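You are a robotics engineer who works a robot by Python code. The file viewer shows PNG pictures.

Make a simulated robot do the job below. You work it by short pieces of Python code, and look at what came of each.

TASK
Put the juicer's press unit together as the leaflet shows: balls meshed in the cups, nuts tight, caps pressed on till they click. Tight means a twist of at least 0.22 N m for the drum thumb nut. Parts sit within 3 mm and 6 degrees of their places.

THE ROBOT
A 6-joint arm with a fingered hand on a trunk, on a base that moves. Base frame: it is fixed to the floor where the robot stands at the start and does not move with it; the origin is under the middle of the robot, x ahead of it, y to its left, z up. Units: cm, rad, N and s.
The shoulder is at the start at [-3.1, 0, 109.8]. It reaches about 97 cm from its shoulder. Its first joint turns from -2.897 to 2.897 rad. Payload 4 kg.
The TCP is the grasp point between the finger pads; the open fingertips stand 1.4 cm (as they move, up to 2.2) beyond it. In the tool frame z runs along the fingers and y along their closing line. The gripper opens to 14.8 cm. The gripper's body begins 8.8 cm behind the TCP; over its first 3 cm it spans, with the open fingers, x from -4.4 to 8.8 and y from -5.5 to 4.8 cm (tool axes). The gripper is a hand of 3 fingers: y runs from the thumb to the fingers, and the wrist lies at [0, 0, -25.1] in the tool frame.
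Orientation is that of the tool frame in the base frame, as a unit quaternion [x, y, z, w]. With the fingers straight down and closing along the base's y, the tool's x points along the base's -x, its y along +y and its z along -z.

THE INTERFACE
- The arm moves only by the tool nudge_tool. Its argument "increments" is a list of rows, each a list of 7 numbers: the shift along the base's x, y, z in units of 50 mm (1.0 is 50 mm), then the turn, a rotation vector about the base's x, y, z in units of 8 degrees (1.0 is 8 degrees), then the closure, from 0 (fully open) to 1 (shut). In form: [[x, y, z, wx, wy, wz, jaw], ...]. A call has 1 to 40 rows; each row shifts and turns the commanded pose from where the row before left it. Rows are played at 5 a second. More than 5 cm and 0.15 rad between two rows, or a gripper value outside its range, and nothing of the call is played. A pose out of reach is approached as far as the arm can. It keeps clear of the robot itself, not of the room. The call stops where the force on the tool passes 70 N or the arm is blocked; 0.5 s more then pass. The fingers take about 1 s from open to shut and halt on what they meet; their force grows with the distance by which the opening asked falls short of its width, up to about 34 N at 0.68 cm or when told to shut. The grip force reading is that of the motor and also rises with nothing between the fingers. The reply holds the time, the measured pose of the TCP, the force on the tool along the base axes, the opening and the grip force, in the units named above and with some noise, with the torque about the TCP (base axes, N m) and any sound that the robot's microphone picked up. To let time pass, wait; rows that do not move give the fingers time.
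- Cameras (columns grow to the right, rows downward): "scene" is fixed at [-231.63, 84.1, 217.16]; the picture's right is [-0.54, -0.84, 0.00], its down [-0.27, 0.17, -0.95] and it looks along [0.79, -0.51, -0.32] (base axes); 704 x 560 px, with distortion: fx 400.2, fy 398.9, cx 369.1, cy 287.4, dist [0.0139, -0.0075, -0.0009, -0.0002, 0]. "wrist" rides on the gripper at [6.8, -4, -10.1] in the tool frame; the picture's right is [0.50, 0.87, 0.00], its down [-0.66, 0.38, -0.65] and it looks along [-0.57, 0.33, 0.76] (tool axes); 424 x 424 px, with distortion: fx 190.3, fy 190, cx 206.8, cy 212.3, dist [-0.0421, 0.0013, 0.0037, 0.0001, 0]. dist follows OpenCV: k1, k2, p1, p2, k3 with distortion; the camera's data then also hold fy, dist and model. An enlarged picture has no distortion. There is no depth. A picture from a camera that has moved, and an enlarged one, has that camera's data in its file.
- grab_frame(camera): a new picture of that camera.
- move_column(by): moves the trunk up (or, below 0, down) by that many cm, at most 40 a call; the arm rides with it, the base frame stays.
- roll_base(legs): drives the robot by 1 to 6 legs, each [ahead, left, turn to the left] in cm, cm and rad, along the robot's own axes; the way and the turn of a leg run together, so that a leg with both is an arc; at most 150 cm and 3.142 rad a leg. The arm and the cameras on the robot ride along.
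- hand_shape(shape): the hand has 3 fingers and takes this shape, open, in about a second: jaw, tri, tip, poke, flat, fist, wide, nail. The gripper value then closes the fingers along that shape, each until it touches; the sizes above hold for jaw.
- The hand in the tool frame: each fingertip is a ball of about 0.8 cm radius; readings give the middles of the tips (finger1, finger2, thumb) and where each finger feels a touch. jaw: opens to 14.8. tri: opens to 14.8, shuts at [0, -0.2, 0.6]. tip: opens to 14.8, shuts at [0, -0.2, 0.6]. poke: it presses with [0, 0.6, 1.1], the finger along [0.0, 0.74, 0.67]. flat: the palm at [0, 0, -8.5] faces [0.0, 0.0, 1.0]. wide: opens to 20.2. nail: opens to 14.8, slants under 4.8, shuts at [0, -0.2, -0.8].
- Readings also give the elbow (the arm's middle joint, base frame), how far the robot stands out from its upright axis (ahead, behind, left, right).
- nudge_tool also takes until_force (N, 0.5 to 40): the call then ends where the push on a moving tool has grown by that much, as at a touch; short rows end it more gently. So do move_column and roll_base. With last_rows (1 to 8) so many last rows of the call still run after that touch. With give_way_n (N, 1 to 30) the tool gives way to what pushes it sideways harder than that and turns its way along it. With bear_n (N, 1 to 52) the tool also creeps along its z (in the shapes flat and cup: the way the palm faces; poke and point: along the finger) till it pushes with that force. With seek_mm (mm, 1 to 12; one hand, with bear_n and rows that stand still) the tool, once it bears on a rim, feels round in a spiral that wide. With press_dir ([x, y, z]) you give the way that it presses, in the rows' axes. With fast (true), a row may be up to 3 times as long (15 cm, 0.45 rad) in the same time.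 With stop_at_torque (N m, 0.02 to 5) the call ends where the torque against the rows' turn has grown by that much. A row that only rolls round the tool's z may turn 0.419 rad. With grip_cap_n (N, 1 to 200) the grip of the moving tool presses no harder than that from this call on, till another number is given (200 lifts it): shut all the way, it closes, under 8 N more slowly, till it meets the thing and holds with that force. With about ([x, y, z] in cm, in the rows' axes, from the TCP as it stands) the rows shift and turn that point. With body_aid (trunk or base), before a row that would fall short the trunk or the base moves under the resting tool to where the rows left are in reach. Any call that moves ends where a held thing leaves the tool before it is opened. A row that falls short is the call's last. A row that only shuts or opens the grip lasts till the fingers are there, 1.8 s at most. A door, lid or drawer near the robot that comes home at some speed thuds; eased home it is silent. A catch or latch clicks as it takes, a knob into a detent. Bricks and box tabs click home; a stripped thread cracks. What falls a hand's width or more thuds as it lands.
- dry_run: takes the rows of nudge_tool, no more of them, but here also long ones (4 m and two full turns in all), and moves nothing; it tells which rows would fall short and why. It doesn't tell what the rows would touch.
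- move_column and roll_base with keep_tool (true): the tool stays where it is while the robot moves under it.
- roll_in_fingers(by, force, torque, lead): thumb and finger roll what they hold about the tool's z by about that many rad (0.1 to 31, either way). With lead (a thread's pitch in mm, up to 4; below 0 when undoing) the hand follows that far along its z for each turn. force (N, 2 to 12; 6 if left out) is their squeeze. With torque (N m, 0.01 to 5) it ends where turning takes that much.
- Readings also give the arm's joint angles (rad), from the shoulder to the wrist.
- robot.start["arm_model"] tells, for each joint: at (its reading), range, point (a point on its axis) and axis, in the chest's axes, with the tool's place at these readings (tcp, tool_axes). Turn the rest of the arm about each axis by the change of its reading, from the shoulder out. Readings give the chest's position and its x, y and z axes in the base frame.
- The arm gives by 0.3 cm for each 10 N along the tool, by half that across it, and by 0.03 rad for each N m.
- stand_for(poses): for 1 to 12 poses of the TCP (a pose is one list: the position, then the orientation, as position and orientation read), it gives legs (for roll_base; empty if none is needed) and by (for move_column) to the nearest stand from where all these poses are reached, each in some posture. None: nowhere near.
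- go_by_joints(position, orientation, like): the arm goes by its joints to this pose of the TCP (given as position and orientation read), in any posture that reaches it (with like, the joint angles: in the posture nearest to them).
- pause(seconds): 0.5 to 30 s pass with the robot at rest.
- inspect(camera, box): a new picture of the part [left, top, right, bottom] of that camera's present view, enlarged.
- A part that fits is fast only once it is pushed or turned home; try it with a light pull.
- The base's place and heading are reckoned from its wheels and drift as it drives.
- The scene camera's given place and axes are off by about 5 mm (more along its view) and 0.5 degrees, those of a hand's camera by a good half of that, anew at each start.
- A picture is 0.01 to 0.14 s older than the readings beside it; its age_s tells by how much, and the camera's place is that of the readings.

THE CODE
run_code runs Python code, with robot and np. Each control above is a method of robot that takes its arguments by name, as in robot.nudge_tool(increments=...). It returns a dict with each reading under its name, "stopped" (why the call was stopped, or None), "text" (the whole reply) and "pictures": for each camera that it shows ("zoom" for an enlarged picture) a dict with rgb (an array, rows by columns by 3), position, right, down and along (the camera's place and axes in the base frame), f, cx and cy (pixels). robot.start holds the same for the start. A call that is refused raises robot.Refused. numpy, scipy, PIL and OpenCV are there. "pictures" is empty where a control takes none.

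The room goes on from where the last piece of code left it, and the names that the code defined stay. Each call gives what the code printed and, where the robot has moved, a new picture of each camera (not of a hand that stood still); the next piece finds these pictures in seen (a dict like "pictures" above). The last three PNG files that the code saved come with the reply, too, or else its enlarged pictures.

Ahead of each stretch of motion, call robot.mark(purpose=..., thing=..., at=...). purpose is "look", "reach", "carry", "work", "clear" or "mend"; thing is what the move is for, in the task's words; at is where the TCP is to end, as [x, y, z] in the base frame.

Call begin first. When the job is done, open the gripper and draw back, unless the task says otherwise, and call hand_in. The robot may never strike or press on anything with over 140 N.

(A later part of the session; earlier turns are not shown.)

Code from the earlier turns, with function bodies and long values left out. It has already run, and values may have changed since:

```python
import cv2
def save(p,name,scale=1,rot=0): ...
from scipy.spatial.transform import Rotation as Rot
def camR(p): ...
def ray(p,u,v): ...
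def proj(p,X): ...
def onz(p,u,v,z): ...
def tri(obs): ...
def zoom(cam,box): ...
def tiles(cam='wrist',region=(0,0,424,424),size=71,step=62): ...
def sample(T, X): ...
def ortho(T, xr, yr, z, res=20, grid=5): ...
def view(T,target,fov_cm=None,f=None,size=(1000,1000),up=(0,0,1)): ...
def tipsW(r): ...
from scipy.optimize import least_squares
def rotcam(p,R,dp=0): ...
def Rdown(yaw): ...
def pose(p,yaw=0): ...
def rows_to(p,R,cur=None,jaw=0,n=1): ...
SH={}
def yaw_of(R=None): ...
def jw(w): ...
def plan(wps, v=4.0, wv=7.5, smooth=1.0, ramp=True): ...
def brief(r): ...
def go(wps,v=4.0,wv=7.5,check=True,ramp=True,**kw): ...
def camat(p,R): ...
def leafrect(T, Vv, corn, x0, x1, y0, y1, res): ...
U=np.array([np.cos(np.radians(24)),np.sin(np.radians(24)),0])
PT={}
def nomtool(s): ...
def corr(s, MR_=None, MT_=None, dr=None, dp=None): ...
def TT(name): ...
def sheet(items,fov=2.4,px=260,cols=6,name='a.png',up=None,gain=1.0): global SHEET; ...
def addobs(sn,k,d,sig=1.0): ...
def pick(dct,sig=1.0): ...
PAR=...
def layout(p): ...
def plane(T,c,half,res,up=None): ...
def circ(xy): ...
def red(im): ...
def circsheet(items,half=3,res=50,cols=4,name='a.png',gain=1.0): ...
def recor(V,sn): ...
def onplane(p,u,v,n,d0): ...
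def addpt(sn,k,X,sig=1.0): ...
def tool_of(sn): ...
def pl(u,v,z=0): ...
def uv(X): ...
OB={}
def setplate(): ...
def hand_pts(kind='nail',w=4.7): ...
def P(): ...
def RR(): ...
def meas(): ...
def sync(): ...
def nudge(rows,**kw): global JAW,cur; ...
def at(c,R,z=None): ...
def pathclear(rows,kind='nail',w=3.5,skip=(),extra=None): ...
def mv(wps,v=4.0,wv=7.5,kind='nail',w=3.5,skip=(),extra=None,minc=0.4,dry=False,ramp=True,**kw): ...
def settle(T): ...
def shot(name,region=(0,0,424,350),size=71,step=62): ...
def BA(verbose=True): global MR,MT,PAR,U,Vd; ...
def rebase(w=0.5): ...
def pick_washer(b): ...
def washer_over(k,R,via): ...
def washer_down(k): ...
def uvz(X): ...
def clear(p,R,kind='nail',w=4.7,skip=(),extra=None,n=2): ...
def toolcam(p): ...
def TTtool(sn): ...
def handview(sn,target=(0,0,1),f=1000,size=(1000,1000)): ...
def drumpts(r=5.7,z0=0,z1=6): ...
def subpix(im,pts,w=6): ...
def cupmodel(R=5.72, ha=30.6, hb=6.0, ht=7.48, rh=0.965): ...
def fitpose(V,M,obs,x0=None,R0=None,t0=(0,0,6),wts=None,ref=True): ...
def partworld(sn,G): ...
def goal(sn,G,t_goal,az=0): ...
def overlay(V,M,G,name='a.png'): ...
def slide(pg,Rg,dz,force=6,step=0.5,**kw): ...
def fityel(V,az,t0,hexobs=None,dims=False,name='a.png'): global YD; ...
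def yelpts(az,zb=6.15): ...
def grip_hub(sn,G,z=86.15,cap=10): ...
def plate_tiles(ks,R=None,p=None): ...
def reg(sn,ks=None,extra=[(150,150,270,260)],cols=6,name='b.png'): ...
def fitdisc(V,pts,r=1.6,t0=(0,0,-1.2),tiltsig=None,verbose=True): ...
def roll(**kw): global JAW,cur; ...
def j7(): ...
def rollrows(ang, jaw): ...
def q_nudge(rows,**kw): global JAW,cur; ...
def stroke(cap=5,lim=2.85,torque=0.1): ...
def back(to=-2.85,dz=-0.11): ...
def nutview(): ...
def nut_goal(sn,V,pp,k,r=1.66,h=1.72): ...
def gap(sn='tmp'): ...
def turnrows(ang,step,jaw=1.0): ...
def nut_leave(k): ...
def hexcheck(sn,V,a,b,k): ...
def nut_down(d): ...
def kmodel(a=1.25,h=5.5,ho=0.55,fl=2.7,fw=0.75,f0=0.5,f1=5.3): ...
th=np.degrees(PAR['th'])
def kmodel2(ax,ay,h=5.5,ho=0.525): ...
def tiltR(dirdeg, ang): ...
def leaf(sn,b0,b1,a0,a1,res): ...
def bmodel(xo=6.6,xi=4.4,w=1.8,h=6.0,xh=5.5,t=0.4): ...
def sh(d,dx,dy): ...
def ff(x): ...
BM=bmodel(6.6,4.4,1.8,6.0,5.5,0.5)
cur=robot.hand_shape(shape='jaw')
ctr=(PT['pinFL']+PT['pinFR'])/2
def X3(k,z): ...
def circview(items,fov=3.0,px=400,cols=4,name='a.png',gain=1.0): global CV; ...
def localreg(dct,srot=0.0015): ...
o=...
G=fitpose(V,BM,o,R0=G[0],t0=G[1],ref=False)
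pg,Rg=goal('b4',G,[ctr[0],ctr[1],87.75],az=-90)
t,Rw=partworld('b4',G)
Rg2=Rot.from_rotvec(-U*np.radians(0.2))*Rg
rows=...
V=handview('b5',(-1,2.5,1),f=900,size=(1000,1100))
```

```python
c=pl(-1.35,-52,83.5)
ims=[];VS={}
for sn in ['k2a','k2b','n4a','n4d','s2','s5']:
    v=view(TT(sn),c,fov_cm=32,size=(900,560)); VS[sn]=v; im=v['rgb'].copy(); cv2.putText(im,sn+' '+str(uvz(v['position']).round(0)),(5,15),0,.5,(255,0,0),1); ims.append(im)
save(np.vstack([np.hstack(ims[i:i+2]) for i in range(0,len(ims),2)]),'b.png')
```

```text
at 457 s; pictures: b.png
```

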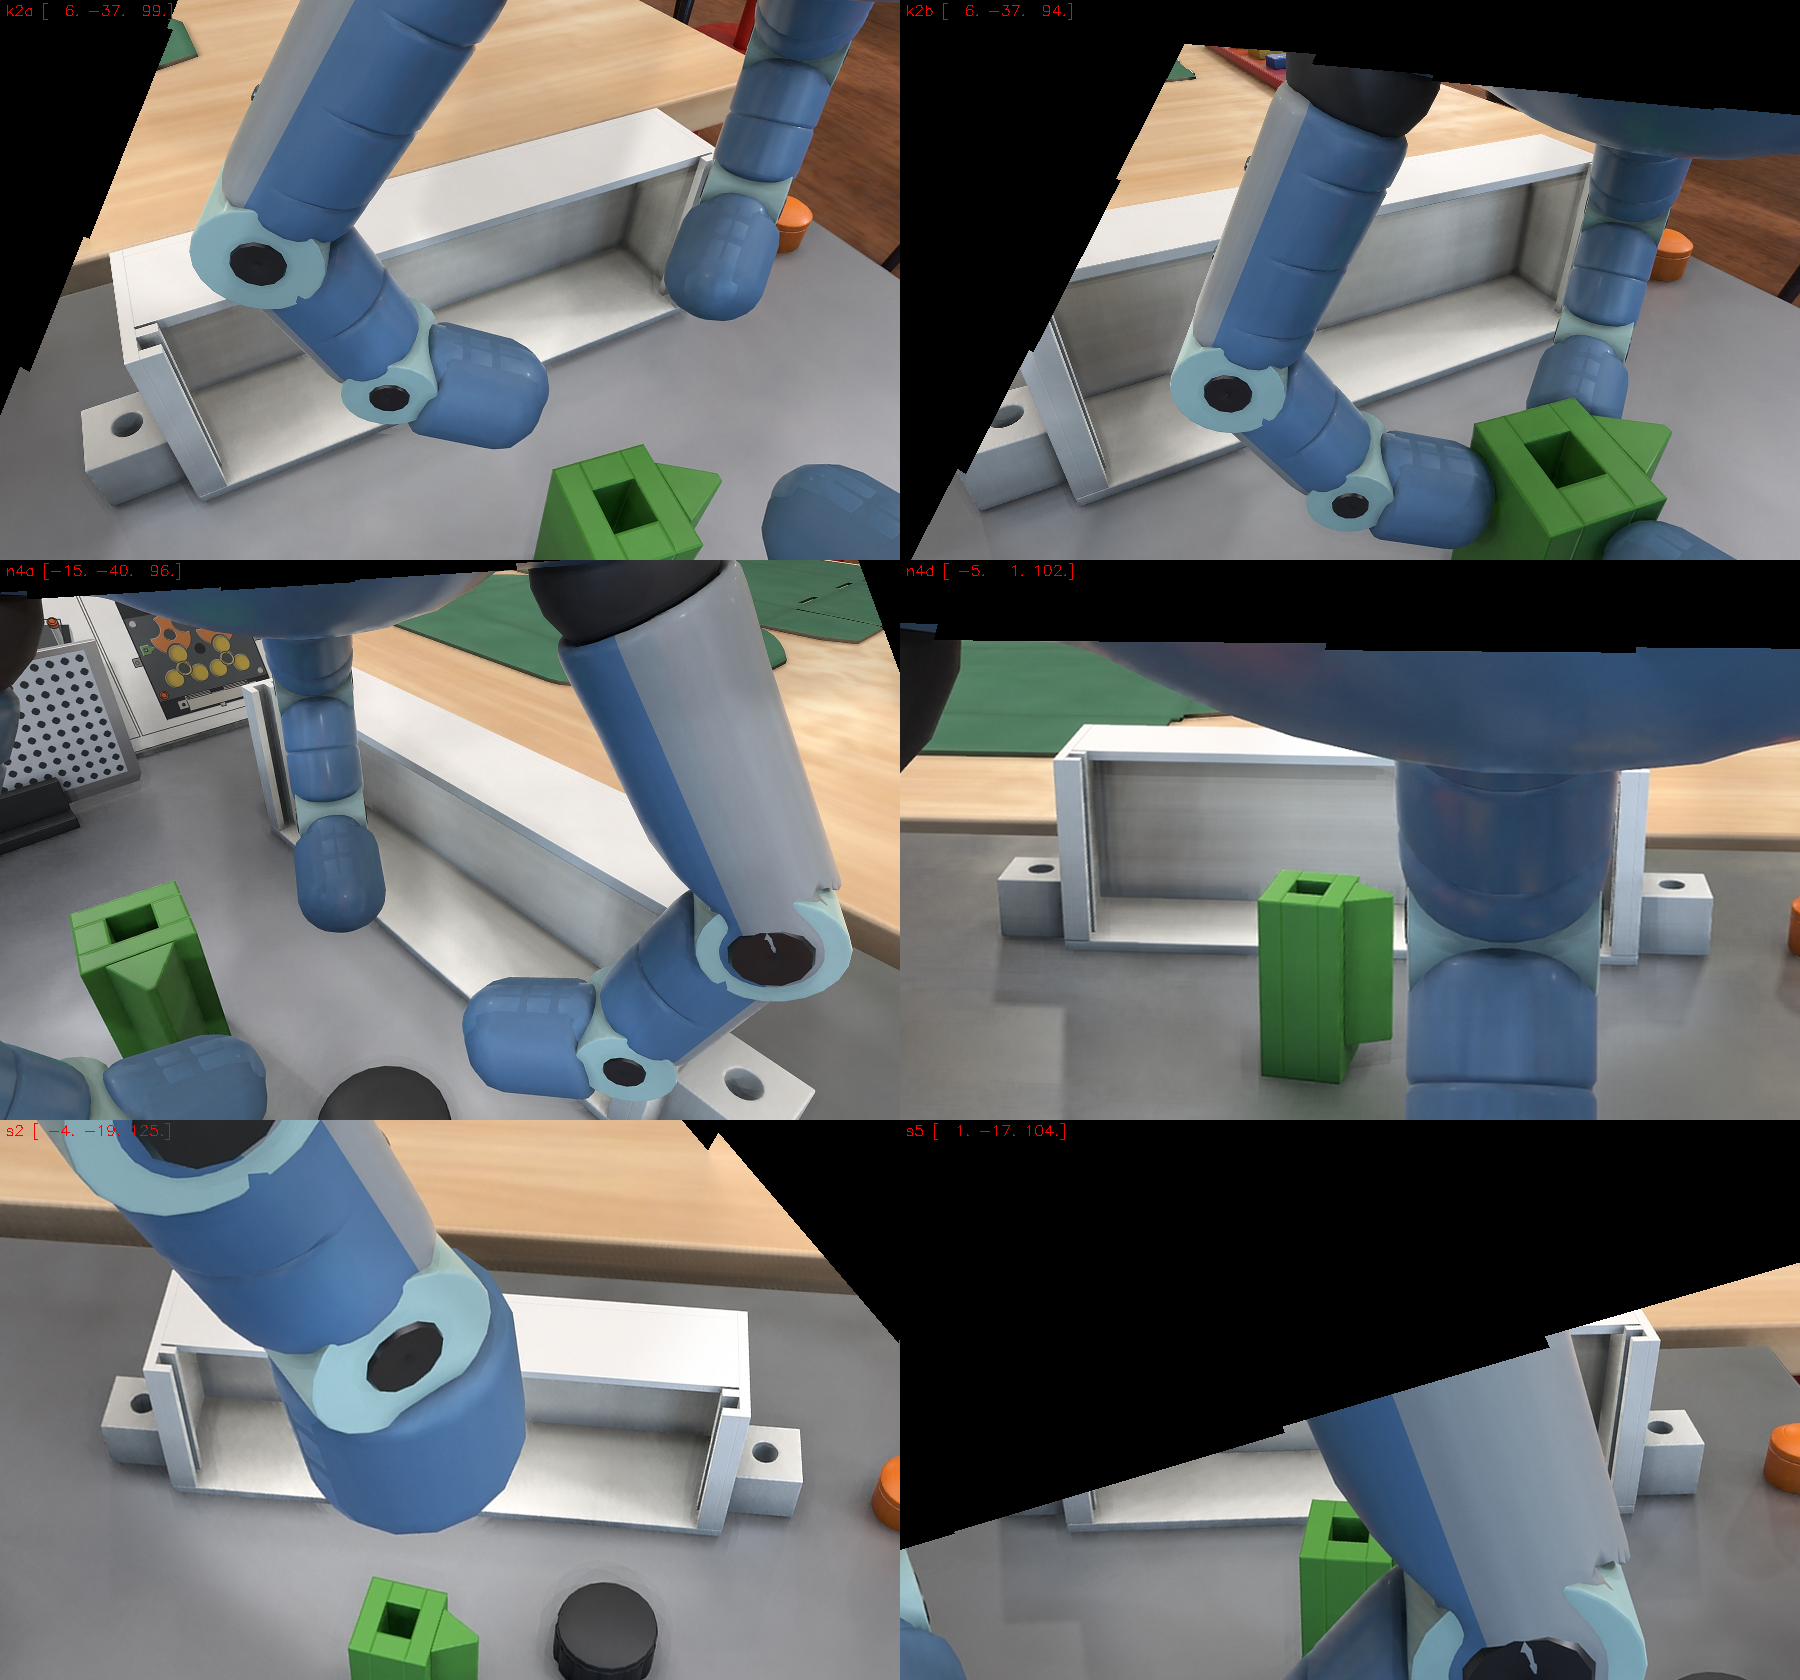

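```python
items=[('k2a',pl(8.5,-51.5,84),12),('k2a',pl(-10,-51.5,84),12),('n4d',pl(8.5,-51.5,84),12),('s2',pl(-10.5,-51.5,84),12),('s2',pl(8.5,-51.5,84),12),('n4a',pl(8,-51.5,84),12)]
ims=[];VT=[]
for sn,c,f in items:
    v=view(TT(sn),c,fov_cm=f,size=(600,600)); VT.append(v); im=v['rgb'].copy(); im=np.clip((im.astype(float)-90)*1.55,0,255).astype(np.uint8); cv2.putText(im,sn,(5,15),0,.5,(255,0,0),1); ims.append(im)
save(np.vstack([np.hstack(ims[i:i+3]) for i in range(0,len(ims),3)]),'b.png')
```

```text
at 457 s; pictures: b.png
```

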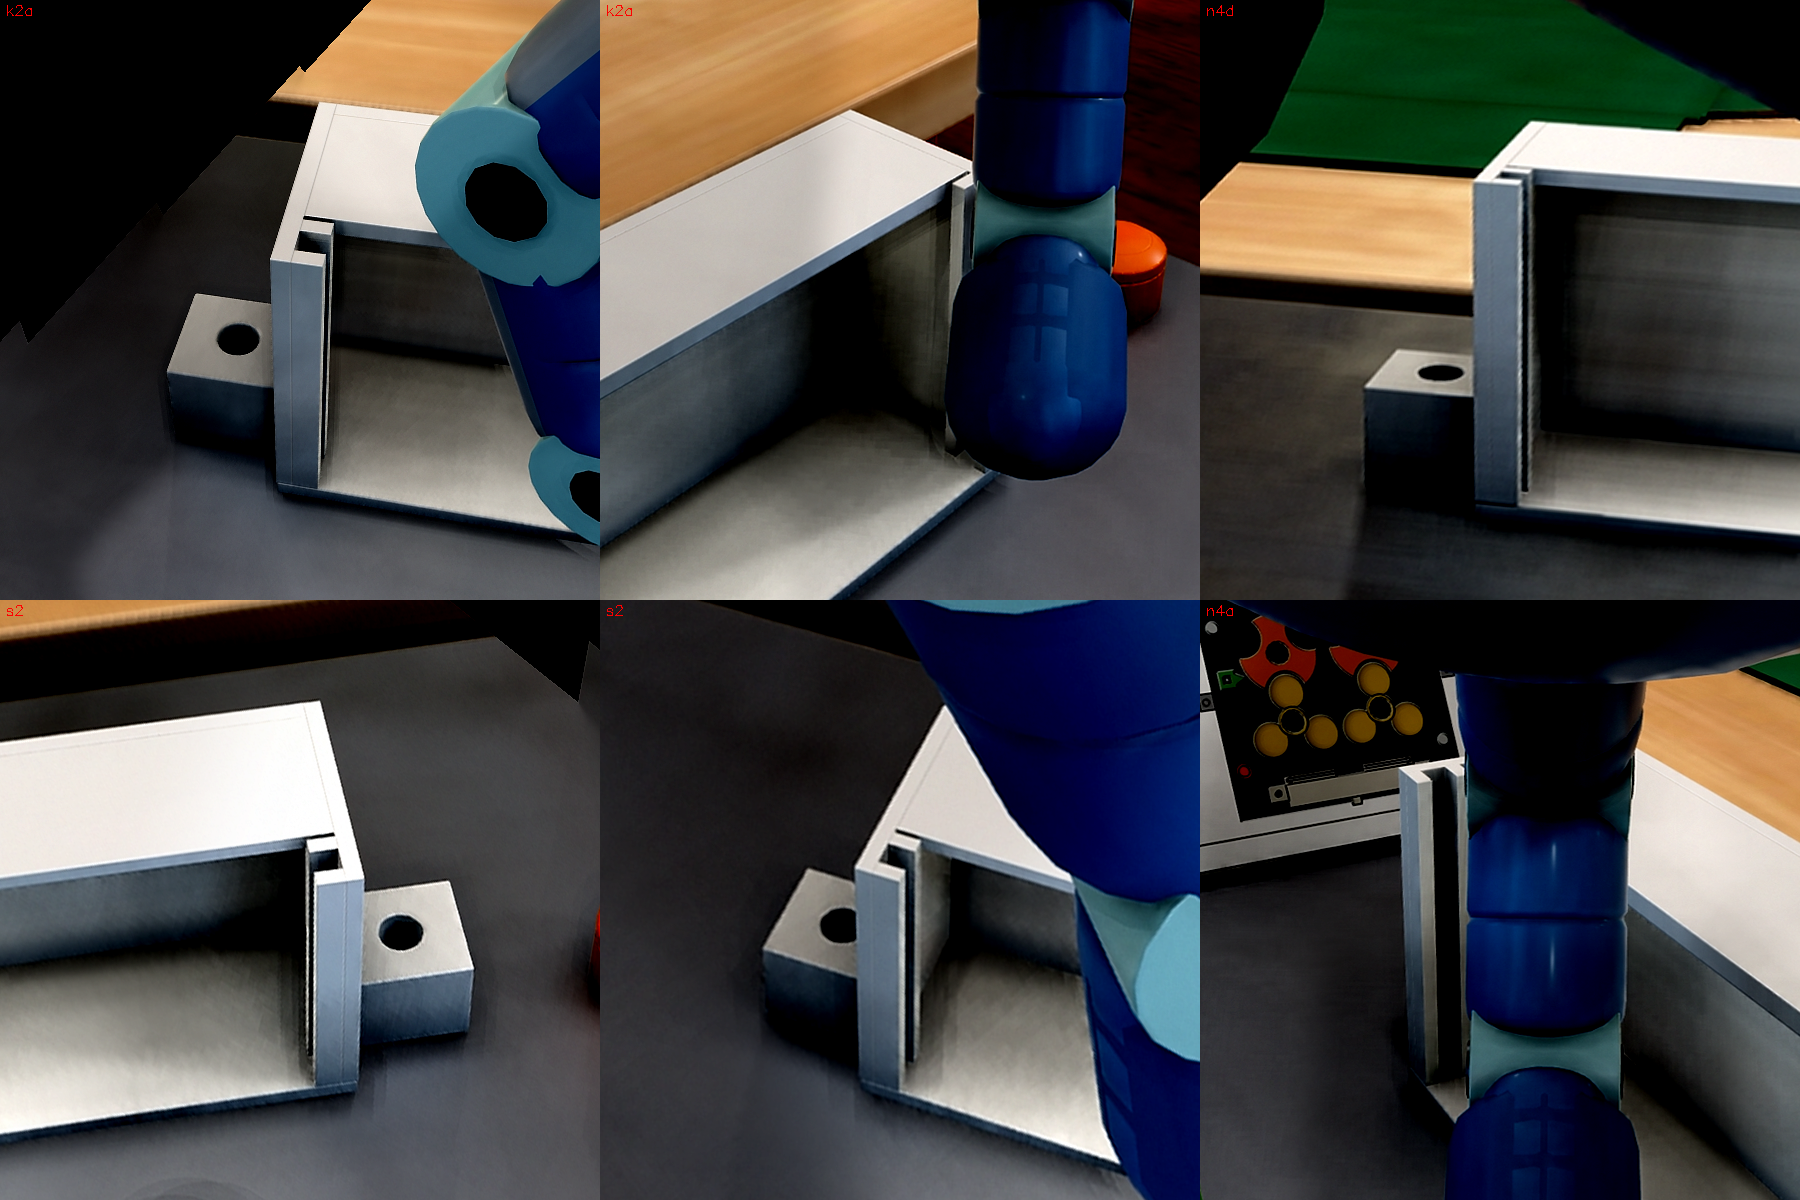

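```python
TK=['xh','zl','xl','yl','xb','yf','yb','H','yr','y0','y1','xs','xi']
T0=[11.32,2.2,12.5,1.3,10,2.3,-2.3,7,1.1,1.4,2.0,9.6,9.1]
def tmodel(xh,zl,xl,yl,xb,yf,yb,H,yr,y0,y1,xs,xi):
    M={}
    for s_,n in((1,'+'),(-1,'-')):
        M.update({'h'+n:[s_*xh,0,zl],'p'+n:[s_*xh,0,0],'lB'+n:[s_*xl,-yl,zl],'lF'+n:[s_*xl,yl,zl],'lb'+n:[s_*xl,yl,0],'tB'+n:[s_*xb,yb,H],'tF'+n:[s_*xb,yf,H],'bF'+n:[s_*xb,yf,0],
        'r'+n:[s_*xs,yr,H],'s0'+n:[s_*xs,y0,H],'s1'+n:[s_*xs,y1,H],'iF'+n:[s_*xi,yf,H],'i1'+n:[s_*xi,y1,H],'i0'+n:[s_*xi,y0,H]})
    return {k:np.array(v,float) for k,v in M.items()}
obs=[(0,{'h+':(238,340),'lB+':(196,294),'lF+':(167,372),'tB+':(320,102),'tF+':(271,259),'bF+':(279,493),'r+':(304,215),'s0+':(299,232),'s1+':(294,249),'iF+':(323,266),'i1+':(325,253),'i0+':(331,236)},1,0),
(1,sh({'tB-':(850,110),'r-':(970,171)},600,0),1,0),
(2,sh({'h+':(1441,373),'lB+':(1397,350),'lF+':(1364,387),'tB+':(1531,122),'tF+':(1473,181),'bF+':(1476,519),'iF+':(1520,184)},1200,0),0.7,1),
(3,sh({'h-':(401,933),'lB-':(449,881),'lF-':(474,967),'lb-':(468,1032),'tB-':(321,701),'tF-':(364,879),'bF-':(356,1092),'r-':(334,832),'s0-':(338,849),'s1-':(343,868),'iF-':(317,885)},0,600),0.7,2),
(4,sh({'lB+':(807,868),'lF+':(762,950),'tF+':(855,865),'bF+':(862,1091),'r+':(896,829),'iF+':(899,881)},600,600),0.7,2),
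(5,sh({'tF+':(1399,768),'iF+':(1418,782)},1200,600),0.7,3)]
def ff(x):
    M=tmodel(*x[4:17]); R=Rot.from_euler('z',x[3]); e=[]
    for i,o_,w,j in obs:
        for k,q in o_.items(): e+=list(w*(proj(VT[i],R.apply(M[k])+x[:3]+x[17+3*j:20+3*j])-q))
    return np.r_[e,x[17:]/0.1,(x[4]-11.32)*50]
s=least_squares(ff,[*pl(-1.35,-51.8,80),PAR['th']]+T0+[0]*12); print(s.x[:4].round(3),uvz(s.x[:3]),np.degrees(s.x[3]-PAR['th']),dict(zip(TK,s.x[4:17].round(2))),s.x[17:].round(2),s.fun.round(0))
TR=s.x.copy(); TM=tmodel(*TR[4:17])
# roof thickness from k2a
Rt=Rot.from_euler('z',TR[3])
def toT(V_,q,axis,val):
    o=Rt.inv().apply(V_['position']-TR[:3]-TR[17:20]); d=Rt.inv().apply(ray(V_,*q)); return o+d*(val-o[axis])/d[axis]
for q in((0,381),(0,399),(200,258),(200,274)): print(toT(VT[1],q,1,TR[12]).round(2))
for q in((400,225),(400,242)): print(toT(VT[0],q,1,TR[12]).round(2))
```

```text
[ 66.72  -18.488  79.907   0.402] [ -1.39 -51.88  79.91] -0.42271667485529973 {'xh': np.float64(11.32), 'zl': np.float64(2.18), 'xl': np.float64(12.59), 'yl': np.float64(1.18), 'xb': np.float64(9.98), 'yf': np.float64(2.28), 'yb': np.float64(-2.29), 'H': np.float64(7.01), 'yr': np.float64(1.11), 'y0': np.float64(1.52), 'y1': np.float64(1.97), 'xs': np.float64(9.66), 'xi': np.float64(9.11)} [ 0.01  0.03 -0.06 -0.02 -0.08  0.05  0.01  0.05  0.02 -0.   -0.01 -0.01] [ 0. -0. -0. -0. -0. -0.  0.  0.  0.  0. -1. -0. -0.  1.  0. -0.  0.  0.
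 -0.  0.  1.  1. -0. -0.  1. -1. -1. -1. -0.  0.  0. -0.  0.  0.  0. -1.
  1. -0. -1.  1. -1. -0.  0.  0.  0.  0. -0.  2.  0.  0. -1.  0. -1. -1.
  1.  0.  0.  1.  0.  0. -0. -1.  0. -1.  1.  0.  0. -1.  1.  1. -1. -1.
 -0. -0.  0. -1.  0. -0. -0.  0.  0.  0. -1. -0. -1.  0.  0.  1.  0. -0.
 -0. -0. -0.]
[-1.09  1.11  7.01]
[-1.04  1.11  6.7 ]
[-5.24  1.11  7.18]
[-5.22  1.11  6.87]
[7.97 1.11 7.1 ]
[7.94 1.11 6.71]
at 457 s; pictures: none, as the robot has not moved
```

```python
TM=tmodel(11.32,2.2,12.6,1.2,10.0,2.3,-2.3,7.0,1.1,1.52,1.97,9.65,9.1)
Rt=Rot.from_euler('z',TR[3]); gt=np.array([TR[0],TR[1],80.0])+Rt.apply([0,0.23,7.15]); yt=np.degrees(TR[3])+90-210
tp=pl(-15.11+0.15,0,90.55); ytp=th-210
print(gt,yt,tp,ytp)
wps=[(P()+[0,0,12],None,None),(gt+[0,0,10],Rdown(yt),None),(gt,None,None),(gt+[0,0,6],None,None),(pl(-13,-25,103),Rdown(ytp+10),None),(pl(-15,-3,103),Rdown(ytp),None),(tp+[0,0,5],None,None),(tp-[0,0,0.5],None,None)]
rows=plan(wps,v=5.5,wv=15,ramp=False); print(len(rows)); print(robot.dry_run(increments=rows)['text'])
```

```text
[ 66.63023695 -18.27662185  87.15      ] -96.95833698604105 [33.61352047 23.69483987 90.55      ] -186.51014346451637
28
would fall short: row 26, 27, 28 (row 26: joint 3 at its end (1 is at the shoulder); short by 3.1 cm and 0.017 rad; the last pose is in reach with the trunk moved by -15.0 cm; with body_aid the robot looks for a place from which the rows are in reach)
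fingertips at the last pose, as now bent (base frame): [[34.8, 23.0, 89.6], [32.1, 23.0, 89.5], [34.0, 25.6, 89.5]]
at 457 s; pictures: scene, wrist
```

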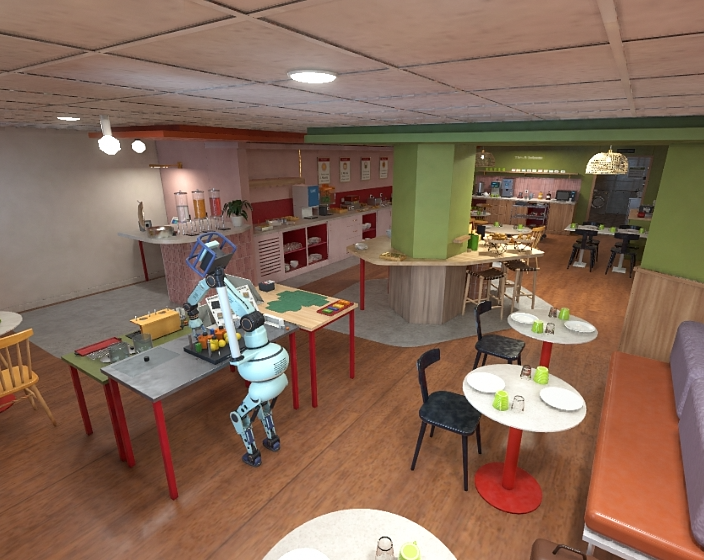

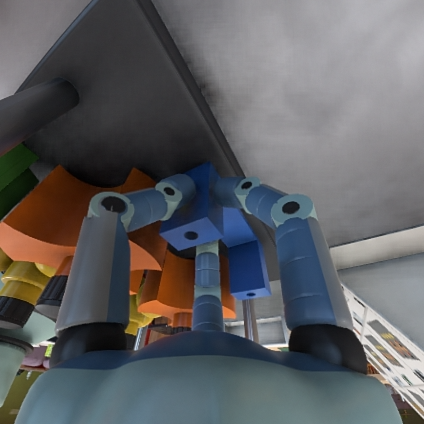

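```python
c=pl(16.7,-37,85)
ims=[];VS={}
for sn in ['s2','s3','s5','n4a','s20','s0']:
    v=view(TT(sn),c,fov_cm=26,size=(900,520)); VS[sn]=v; im=v['rgb'].copy(); cv2.putText(im,sn+' '+str(uvz(v['position']).round(0)),(5,15),0,.5,(255,0,0),1); ims.append(im)
save(np.vstack([np.hstack(ims[i:i+2]) for i in range(0,len(ims),2)]),'a.png')
ims=[]
for sn in ['s1','b0','b1','s17']:
    im,cinv=plane(TT(sn),pl(24.6,39.8,80.4),(22,18),20); cv2.putText(im,sn,(5,15),0,.5,(255,0,0),1); ims.append(im)
save(np.vstack([np.hstack(ims[i:i+2]) for i in range(0,len(ims),2)]),'b.png')
```

```text
at 457 s; pictures: a.png, b.png
```

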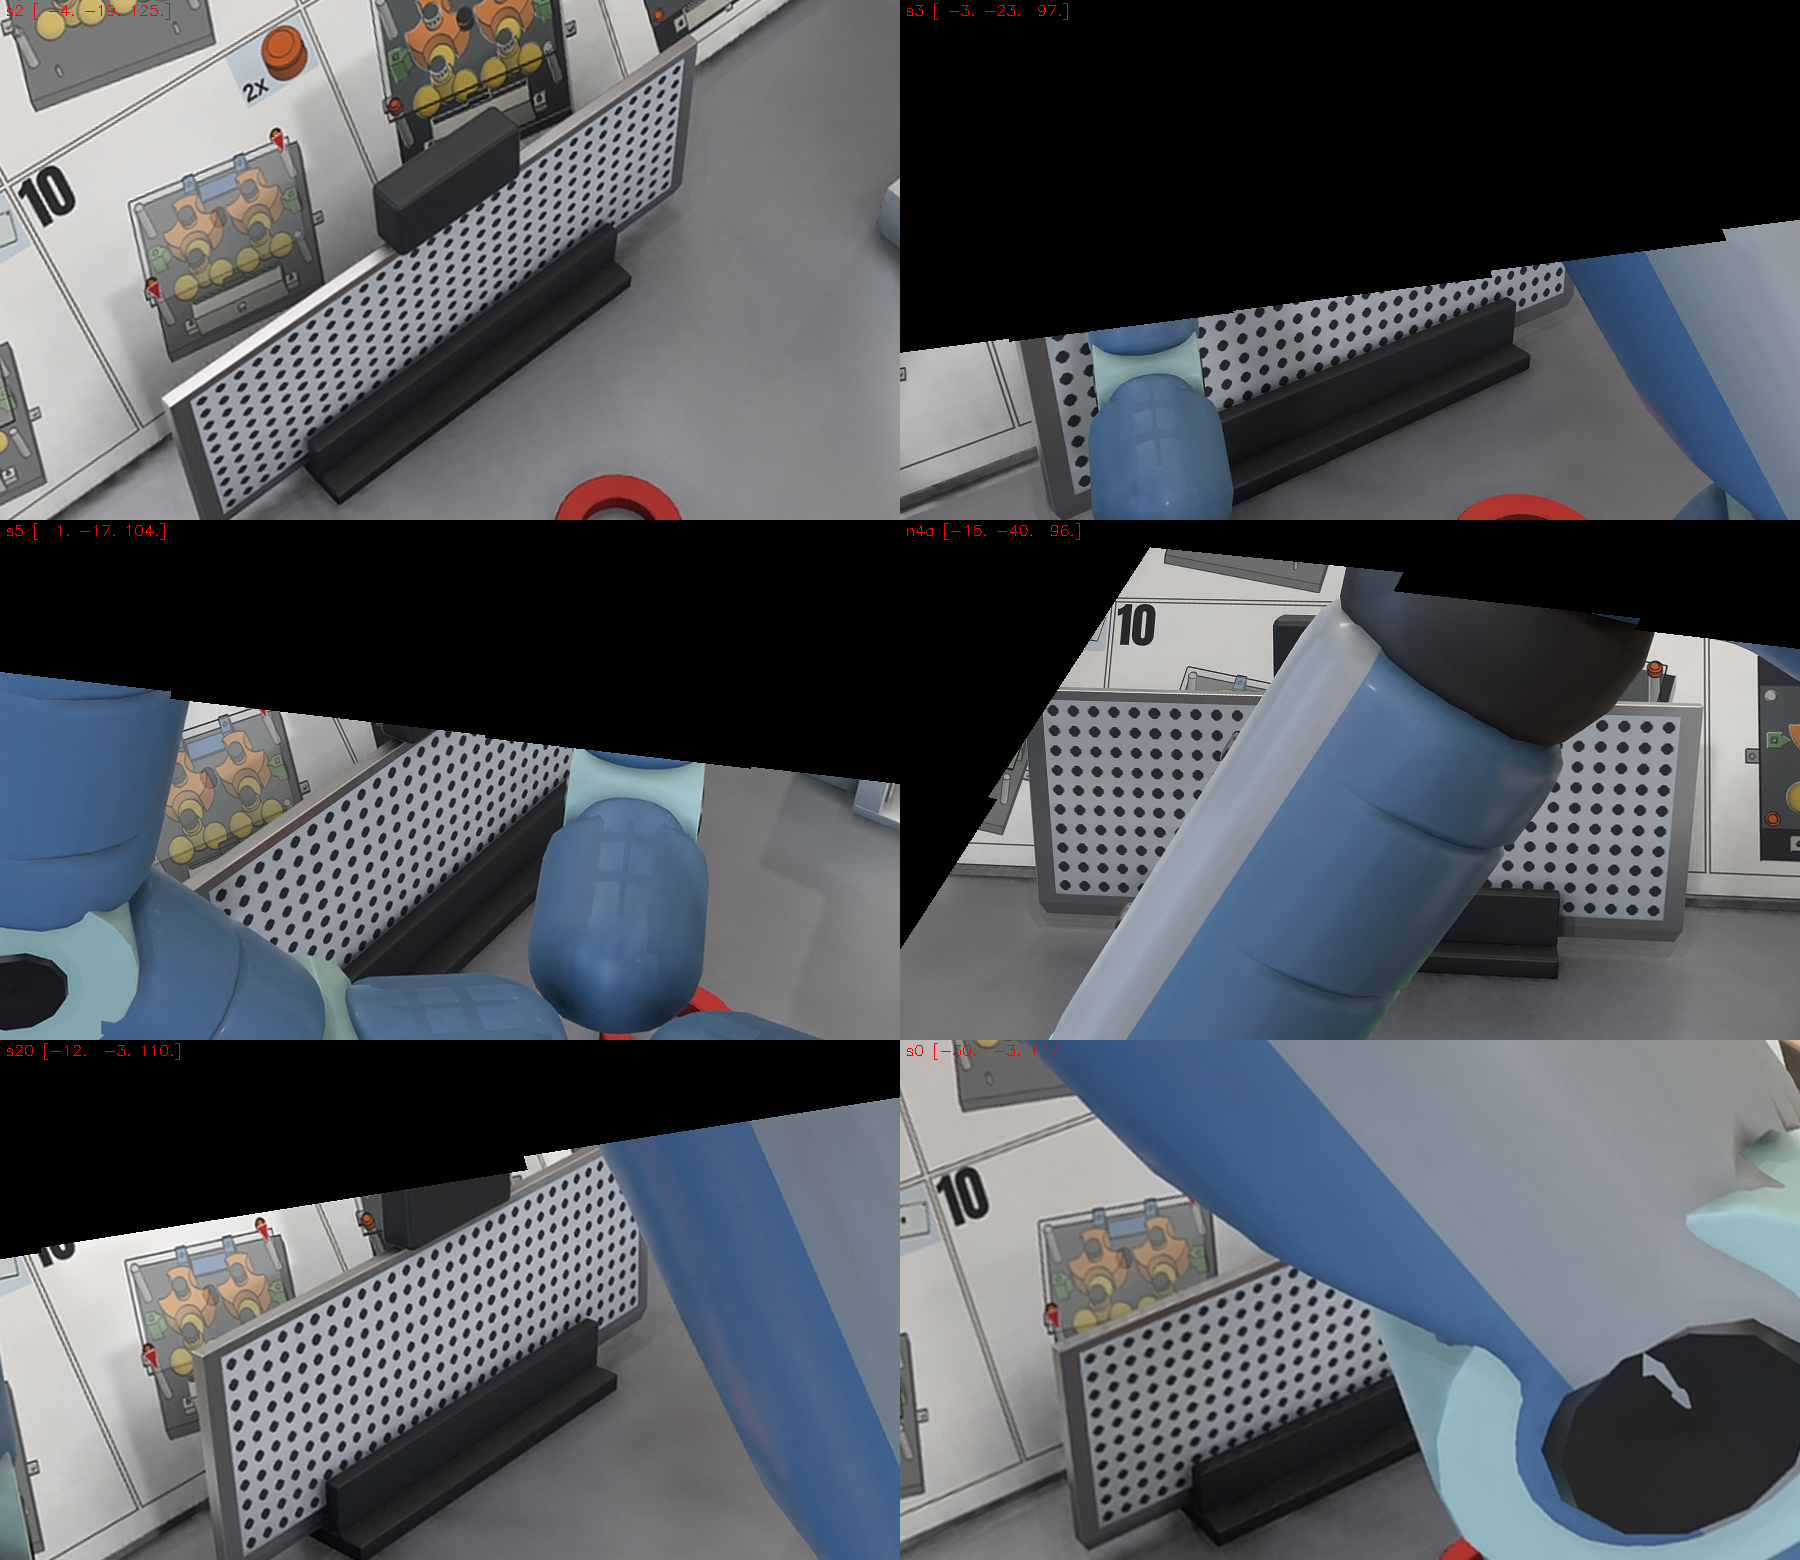

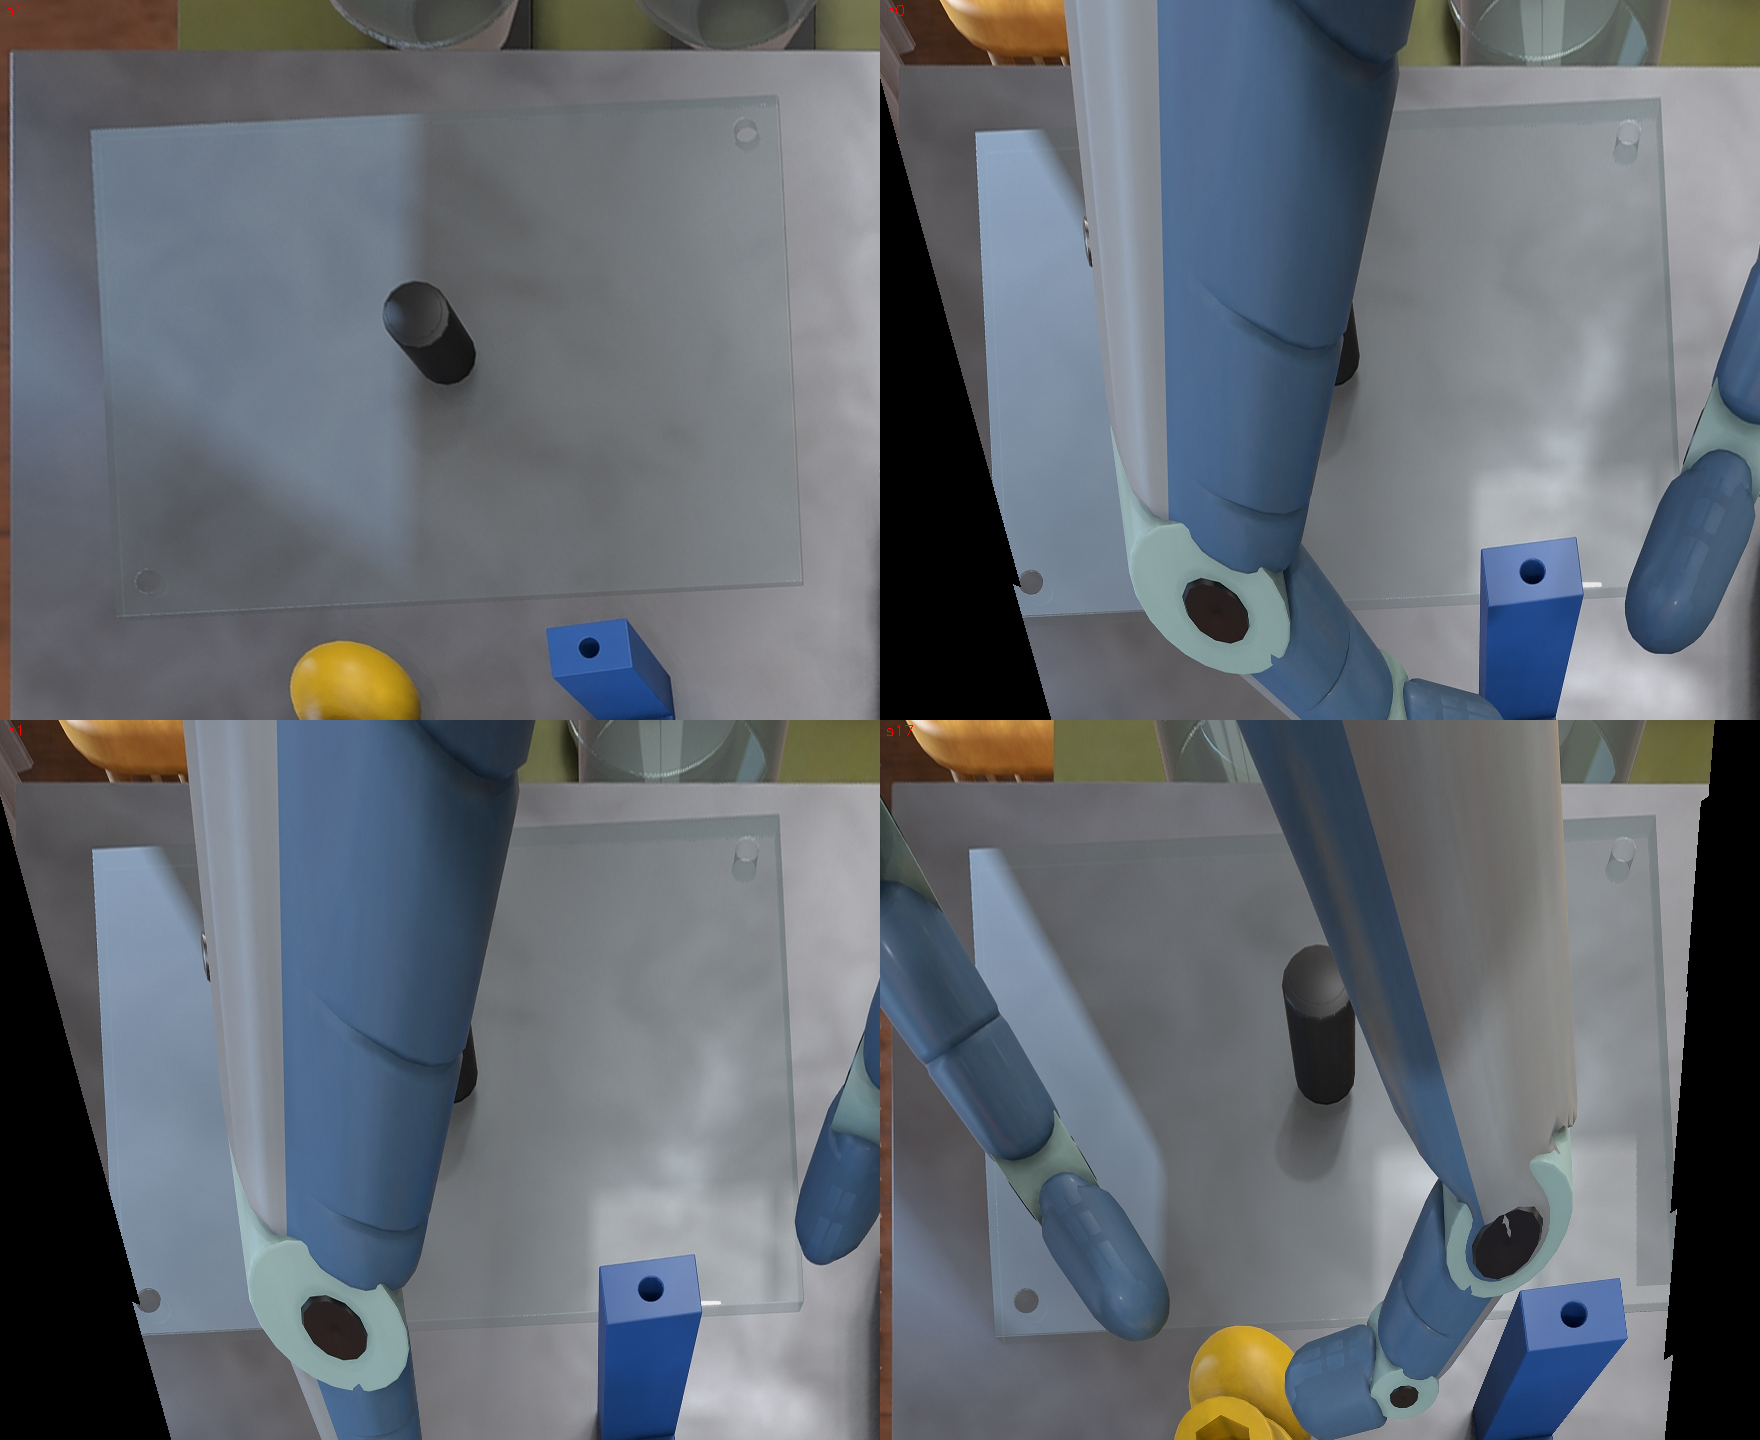

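```python
Ssh=np.array([14.8,13.7]); print(uv(np.array([14.8,13.7,0])))
def reachtest(pos,R,mid=None):
    wps=[(P()+[0,0,12],None,None),(np.array(pos)+[0,0,10],R,None),(pos,R,None)]
    t=robot.dry_run(increments=plan(wps,v=5.5,wv=15,ramp=False))['text'].split('\n')[0]
    return 'ok' if t.startswith('every') else t[18:150]
for r in(23.5,24,24.5,25,25.5):
    a=np.radians(10); print('min',r,reachtest([14.8+r*np.cos(a),13.7+r*np.sin(a),90.2],Rdown(-186.5)))
for z in(82,88.5):
  for r in(71,71.5,72,72.5,73):
    a=np.radians(50 if z<85 else -15); print('max',z,r,reachtest([14.8+r*np.cos(a),13.7+r*np.sin(a),z],Rdown(-60)))
q=lambda y:Rdown(y).as_quat().tolist()
poses=[[*gt,*q(yt)],[*tp,*q(ytp)],[*pl(16.7,-37,88.5),*q(-60)],[*pl(24.8,39.45,82),*q(-60)]]
print(robot.stand_for(poses=[[float(x) for x in p_] for p_ in poses])['text'])
```

```text
[-36.19752298  -1.67719834]
min 23.5 row 9, 10 (row 9: joint 3 at its end (1 is at the shoulder); short by 3.3 cm and 0.017 rad; the last pose is in reach with the trunk
min 24 row 9, 10 (row 9: joint 3 at its end (1 is at the shoulder); short by 2.4 cm and 0.017 rad; the last pose is in reach with the trunk
min 24.5 row 9, 10 (row 9: joint 3 at its end (1 is at the shoulder); short by 1.8 cm and 0.0 rad; the last pose is in reach with the trunk m
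min 25 row 9, 10 (row 9: joint 3 at its end (1 is at the shoulder); short by 1.1 cm and 0.0 rad; the last pose is in reach with the trunk m
min 25.5 row 10 (row 10: joint 3 at its end (1 is at the shoulder); short by 5.2 cm and 0.0 rad; the last pose is in reach with the trunk mov
max 82 71 ok
max 82 71.5 ok
max 82 72 ok
max 82 72.5 row 8, 9, 10 (row 8: the arm is stretched; short by 0.5 cm and 0.017 rad; the last pose is in reach with the trunk moved by 5.0 cm; 
max 82 73 row 8, 9, 10 (row 8: the arm is stretched; short by 1.2 cm and 0.035 rad; the last pose is in reach with the trunk moved by 5.0 cm; 
max 88.5 71 ok
max 88.5 71.5 ok
max 88.5 72 row 12 (row 12: the arm is stretched; short by 0.9 cm and 0.017 rad; another posture of the arm reaches the last pose; with body_aid
max 88.5 72.5 row 12, 13, 14 (row 12: the arm is stretched; short by 1.5 cm and 0.035 rad; the last pose is in reach with the trunk moved by 5.0 c
max 88.5 73 row 12, 13, 14 (row 12: the arm is stretched; short by 1.9 cm and 0.035 rad; the last pose is in reach with the trunk moved by 5.0 c
legs: [[15.0, -7.5, 0.0]]
by: -20.0
at 457 s; pictures: scene, wrist
```

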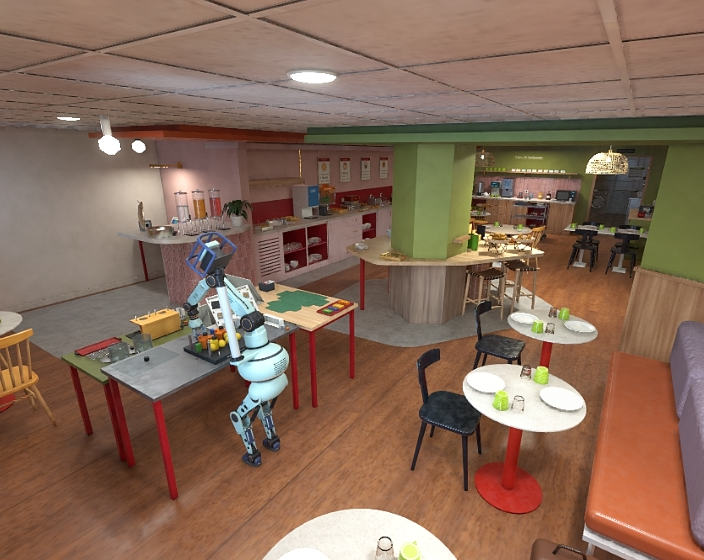

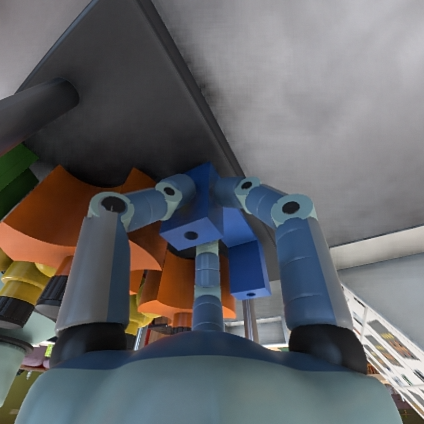

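```python
for adeg in(10,25):
  for r in(25.5,26,26.5,27,27.5,28,29):
    a=np.radians(adeg); print('min',adeg,r,reachtest([14.8+r*np.cos(a),13.7+r*np.sin(a),90.2],Rdown(-186.5)))
am=robot.start['arm_model']; print(am)
print(cur['text'])
```

```text
min 10 25.5 row 10 (row 10: joint 3 at its end (1 is at the shoulder); short by 5.2 cm and 0.0 rad; the last pose is in reach with the trunk mov
min 10 26 row 10 (row 10: joint 3 at its end (1 is at the shoulder); short by 3.5 cm and 0.0 rad; the last pose is in reach with the trunk mov
min 10 26.5 row 10 (row 10: joint 3 at its end (1 is at the shoulder); short by 1.8 cm and 0.0 rad; the last pose is in reach with the trunk mov
min 10 27 ok
min 10 27.5 ok
min 10 28 ok
min 10 29 ok
min 25 25.5 row 9 (row 9: joint 3 at its end (1 is at the shoulder); short by 5.1 cm and 0.0 rad; the last pose is in reach with the trunk moved
min 25 26 row 9 (row 9: joint 3 at its end (1 is at the shoulder); short by 3.6 cm and 0.0 rad; the last pose is in reach with the trunk moved
min 25 26.5 row 9 (row 9: joint 3 at its end (1 is at the shoulder); short by 1.8 cm and 0.0 rad; the last pose is in reach with the trunk moved
min 25 27 ok
min 25 27.5 ok
min 25 28 ok
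min 25 29 ok
{'at': [-0.61383, -0.15795, 0.0, 1.85179, -0.09198, 1.32191, -0.93986], 'range': [[-2.86234, 2.86234], [-1.46608, 2.05949], [0.0, 0.0], [0.03491, 2.56563], [-2.86234, 2.86234], [-2.00713, 2.00713], [-3.00197, 3.00197]], 'point': [[3.0, 0.0, -16.75], [3.0, 0.0, 0.0], [1.56, -1.02, 11.09], [1.25, -1.23, 37.57], [10.61, 5.36, 39.99], [29.67, 18.79, 37.11], [30.75, 18.79, 30.19]], 'axis': [[0.0, 0.0, -1.0], [-0.576, 0.8175, 0.0], [0.0, 0.0, 0.0], [-0.576, 0.8175, 0.0], [0.8113, 0.5716, -0.1226], [-0.5827, 0.8075, -0.0911], [0.1544, -0.0001, -0.988]], 'slides': [False, False, False, False, False, False, False], 'tcp': [33.54, 18.79, 12.34], 'tool_axes': [[-0.988, 0.0001, -0.1544], [0.0001, 1.0, 0.0], [0.1544, -0.0001, -0.988]]}
time_s: 456.7
position: [58.75, 40.74, 87.32]
orientation: [0.889, 0.454, -0.04, 0.033]
contact_force: [-0.3, -0.2, 1.6]
wrist_torque: [0.06, 0.04, 0.01]
grip_width: 2.25
grip_force: 15.9
shape: jaw
fingertips: [[1.15, 0.59, 0.4], [-1.59, 0.84, 0.51], [0.03, -1.97, 0.57]]
touch: [[0.59, 0.29, 0.38], [-1.43, 0.52, 0.52], [-0.2, -1.42, 0.5]]
joint angles: [-0.168, 0.576, 0.0, 1.672, -0.112, 0.833, 1.286]
elbow: [38.49, 28.44, 135.15]
joints allow a turn about the tool's z of: [1.745, -4.189]
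trunk travel left (down, up): [-25.0, 6.7]
robot x, y, heading: [17.83, 15.21, 0.41]
stands out: [55.6, 29.3, 34.9, 26.0]
chest position: [12.08, 12.51, 110.13]
chest axes: [[0.9051, 0.3963, -0.1541], [-0.4011, 0.916, 0.0], [0.1412, 0.0618, 0.9881]]
stopped in row 16: the force on the tool changed by as much as was asked; the commanded pose now lies on the row's line, as far along as the tool got
at 457 s; pictures: scene, wrist
```

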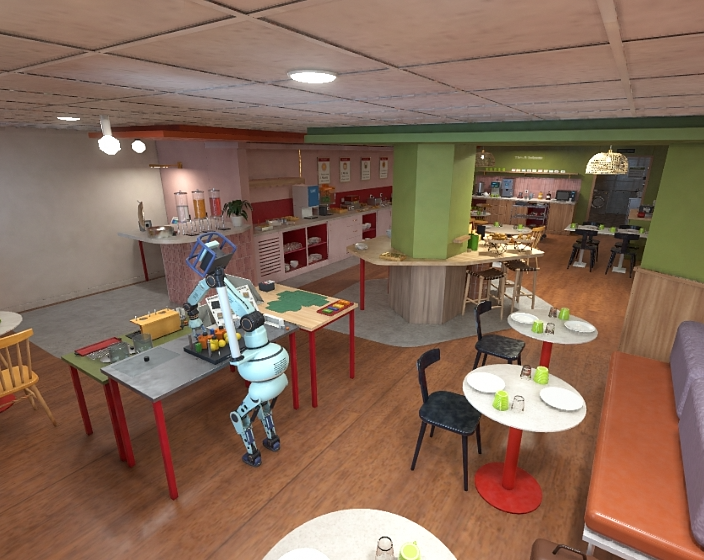

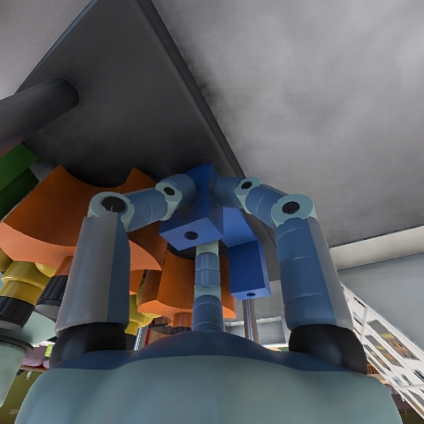

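```python
p=P(); robot.mark(purpose='clear',thing='blue bracket',at=[p[0]+1,p[1],101])
print(clear(p,RR(),'jaw',4.2,skip=('pinFL','pinFR'),n=3))
nudge([[0,0,0,0,0,0,jw(4.2)]]); rebase(0.5)
p=P()
mv([(p+[0.1,0.05,3.5],None,None),(p+[1.5,-1,8],None,jw(5.5)),(p+[3,-5,14],Rdown(-118),jw(7.5))],kind='jaw',w=None,skip=('pinFL','pinFR'),minc=0.3)
OB['blue']=(*ctr[:2],PAR['th'],1.8,6.6,89.4)
shot('b6')
robot.mark(purpose='reach',thing='white tray',at=gt.tolist())
cur=robot.roll_base(legs=[[-7.8,-2.0,0.0]]); print(cur['text']); STAND=2; sync()
```

```text
[(1.47, 'dLF'), (2.31, 'plate'), (2.99, 'postLF')]
t 458.0 p [58.75, 40.73, 87.29] yaw -125.7 tilt [-0.04  -0.097] F [0.0, 0.5, -0.1] T [-0.01, -0.01, 0.0] w 4.34 g 0.0  
    mean force: [0.11, 0.03, 0.57]
    joints allow a turn about the tool's z of: [1.745, -4.189]
    meas-cmd [ 0.   -0.01 -0.03] [-0.1  -0.05  0.11]
clear [(1.62, 'dLF', [58.8, 40.7, 88.2]), (3.01, 'postLF', [58.8, 40.7, 88.2]), (3.14, 'plate', [58.8, 40.7, 88.2])] rows 6
t 459.7 p [61.98, 35.75, 101.37] yaw -118.2 tilt [-0.008 -0.002] F [0.1, 0.4, 0.0] T [0.03, 0.04, -0.01] w 7.47 g 0.0  
    joints allow a turn about the tool's z of: [2.094, -3.84]
    meas-cmd [0.23 0.02 0.06] [-0.14  0.45 -0.15]
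time_s: 461.2
position: [55.68, 30.86, 101.28]
orientation: [0.857, 0.515, -0.001, 0.001]
contact_force: [-0.6, 0.5, -0.3]
wrist_torque: [0.02, -0.01, -0.03]
grip_width: 7.45
grip_force: 0.0
shape: jaw
fingertips: [[3.88, 2.26, 0.56], [-3.96, 2.28, 0.59], [0.0, -4.57, 0.49]]
joint angles: [-0.028, 0.326, 0.0, 1.641, -0.009, 1.023, 0.934]
elbow: [27.32, 17.51, 141.17]
trunk travel left (down, up): [-25.0, 6.7]
robot x, y, heading: [11.74, 9.88, 0.409]
stands out: [56.7, 29.3, 34.9, 26.0]
chest position: [5.77, 7.75, 110.31]
chest axes: [[0.9054, 0.3954, -0.1545], [-0.4002, 0.9164, -0.0001], [0.1415, 0.0619, 0.988]]
at 461 s; pictures: scene, wrist, 2244_zoom.png, 2245_zoom.png, 2246_zoom.png
```

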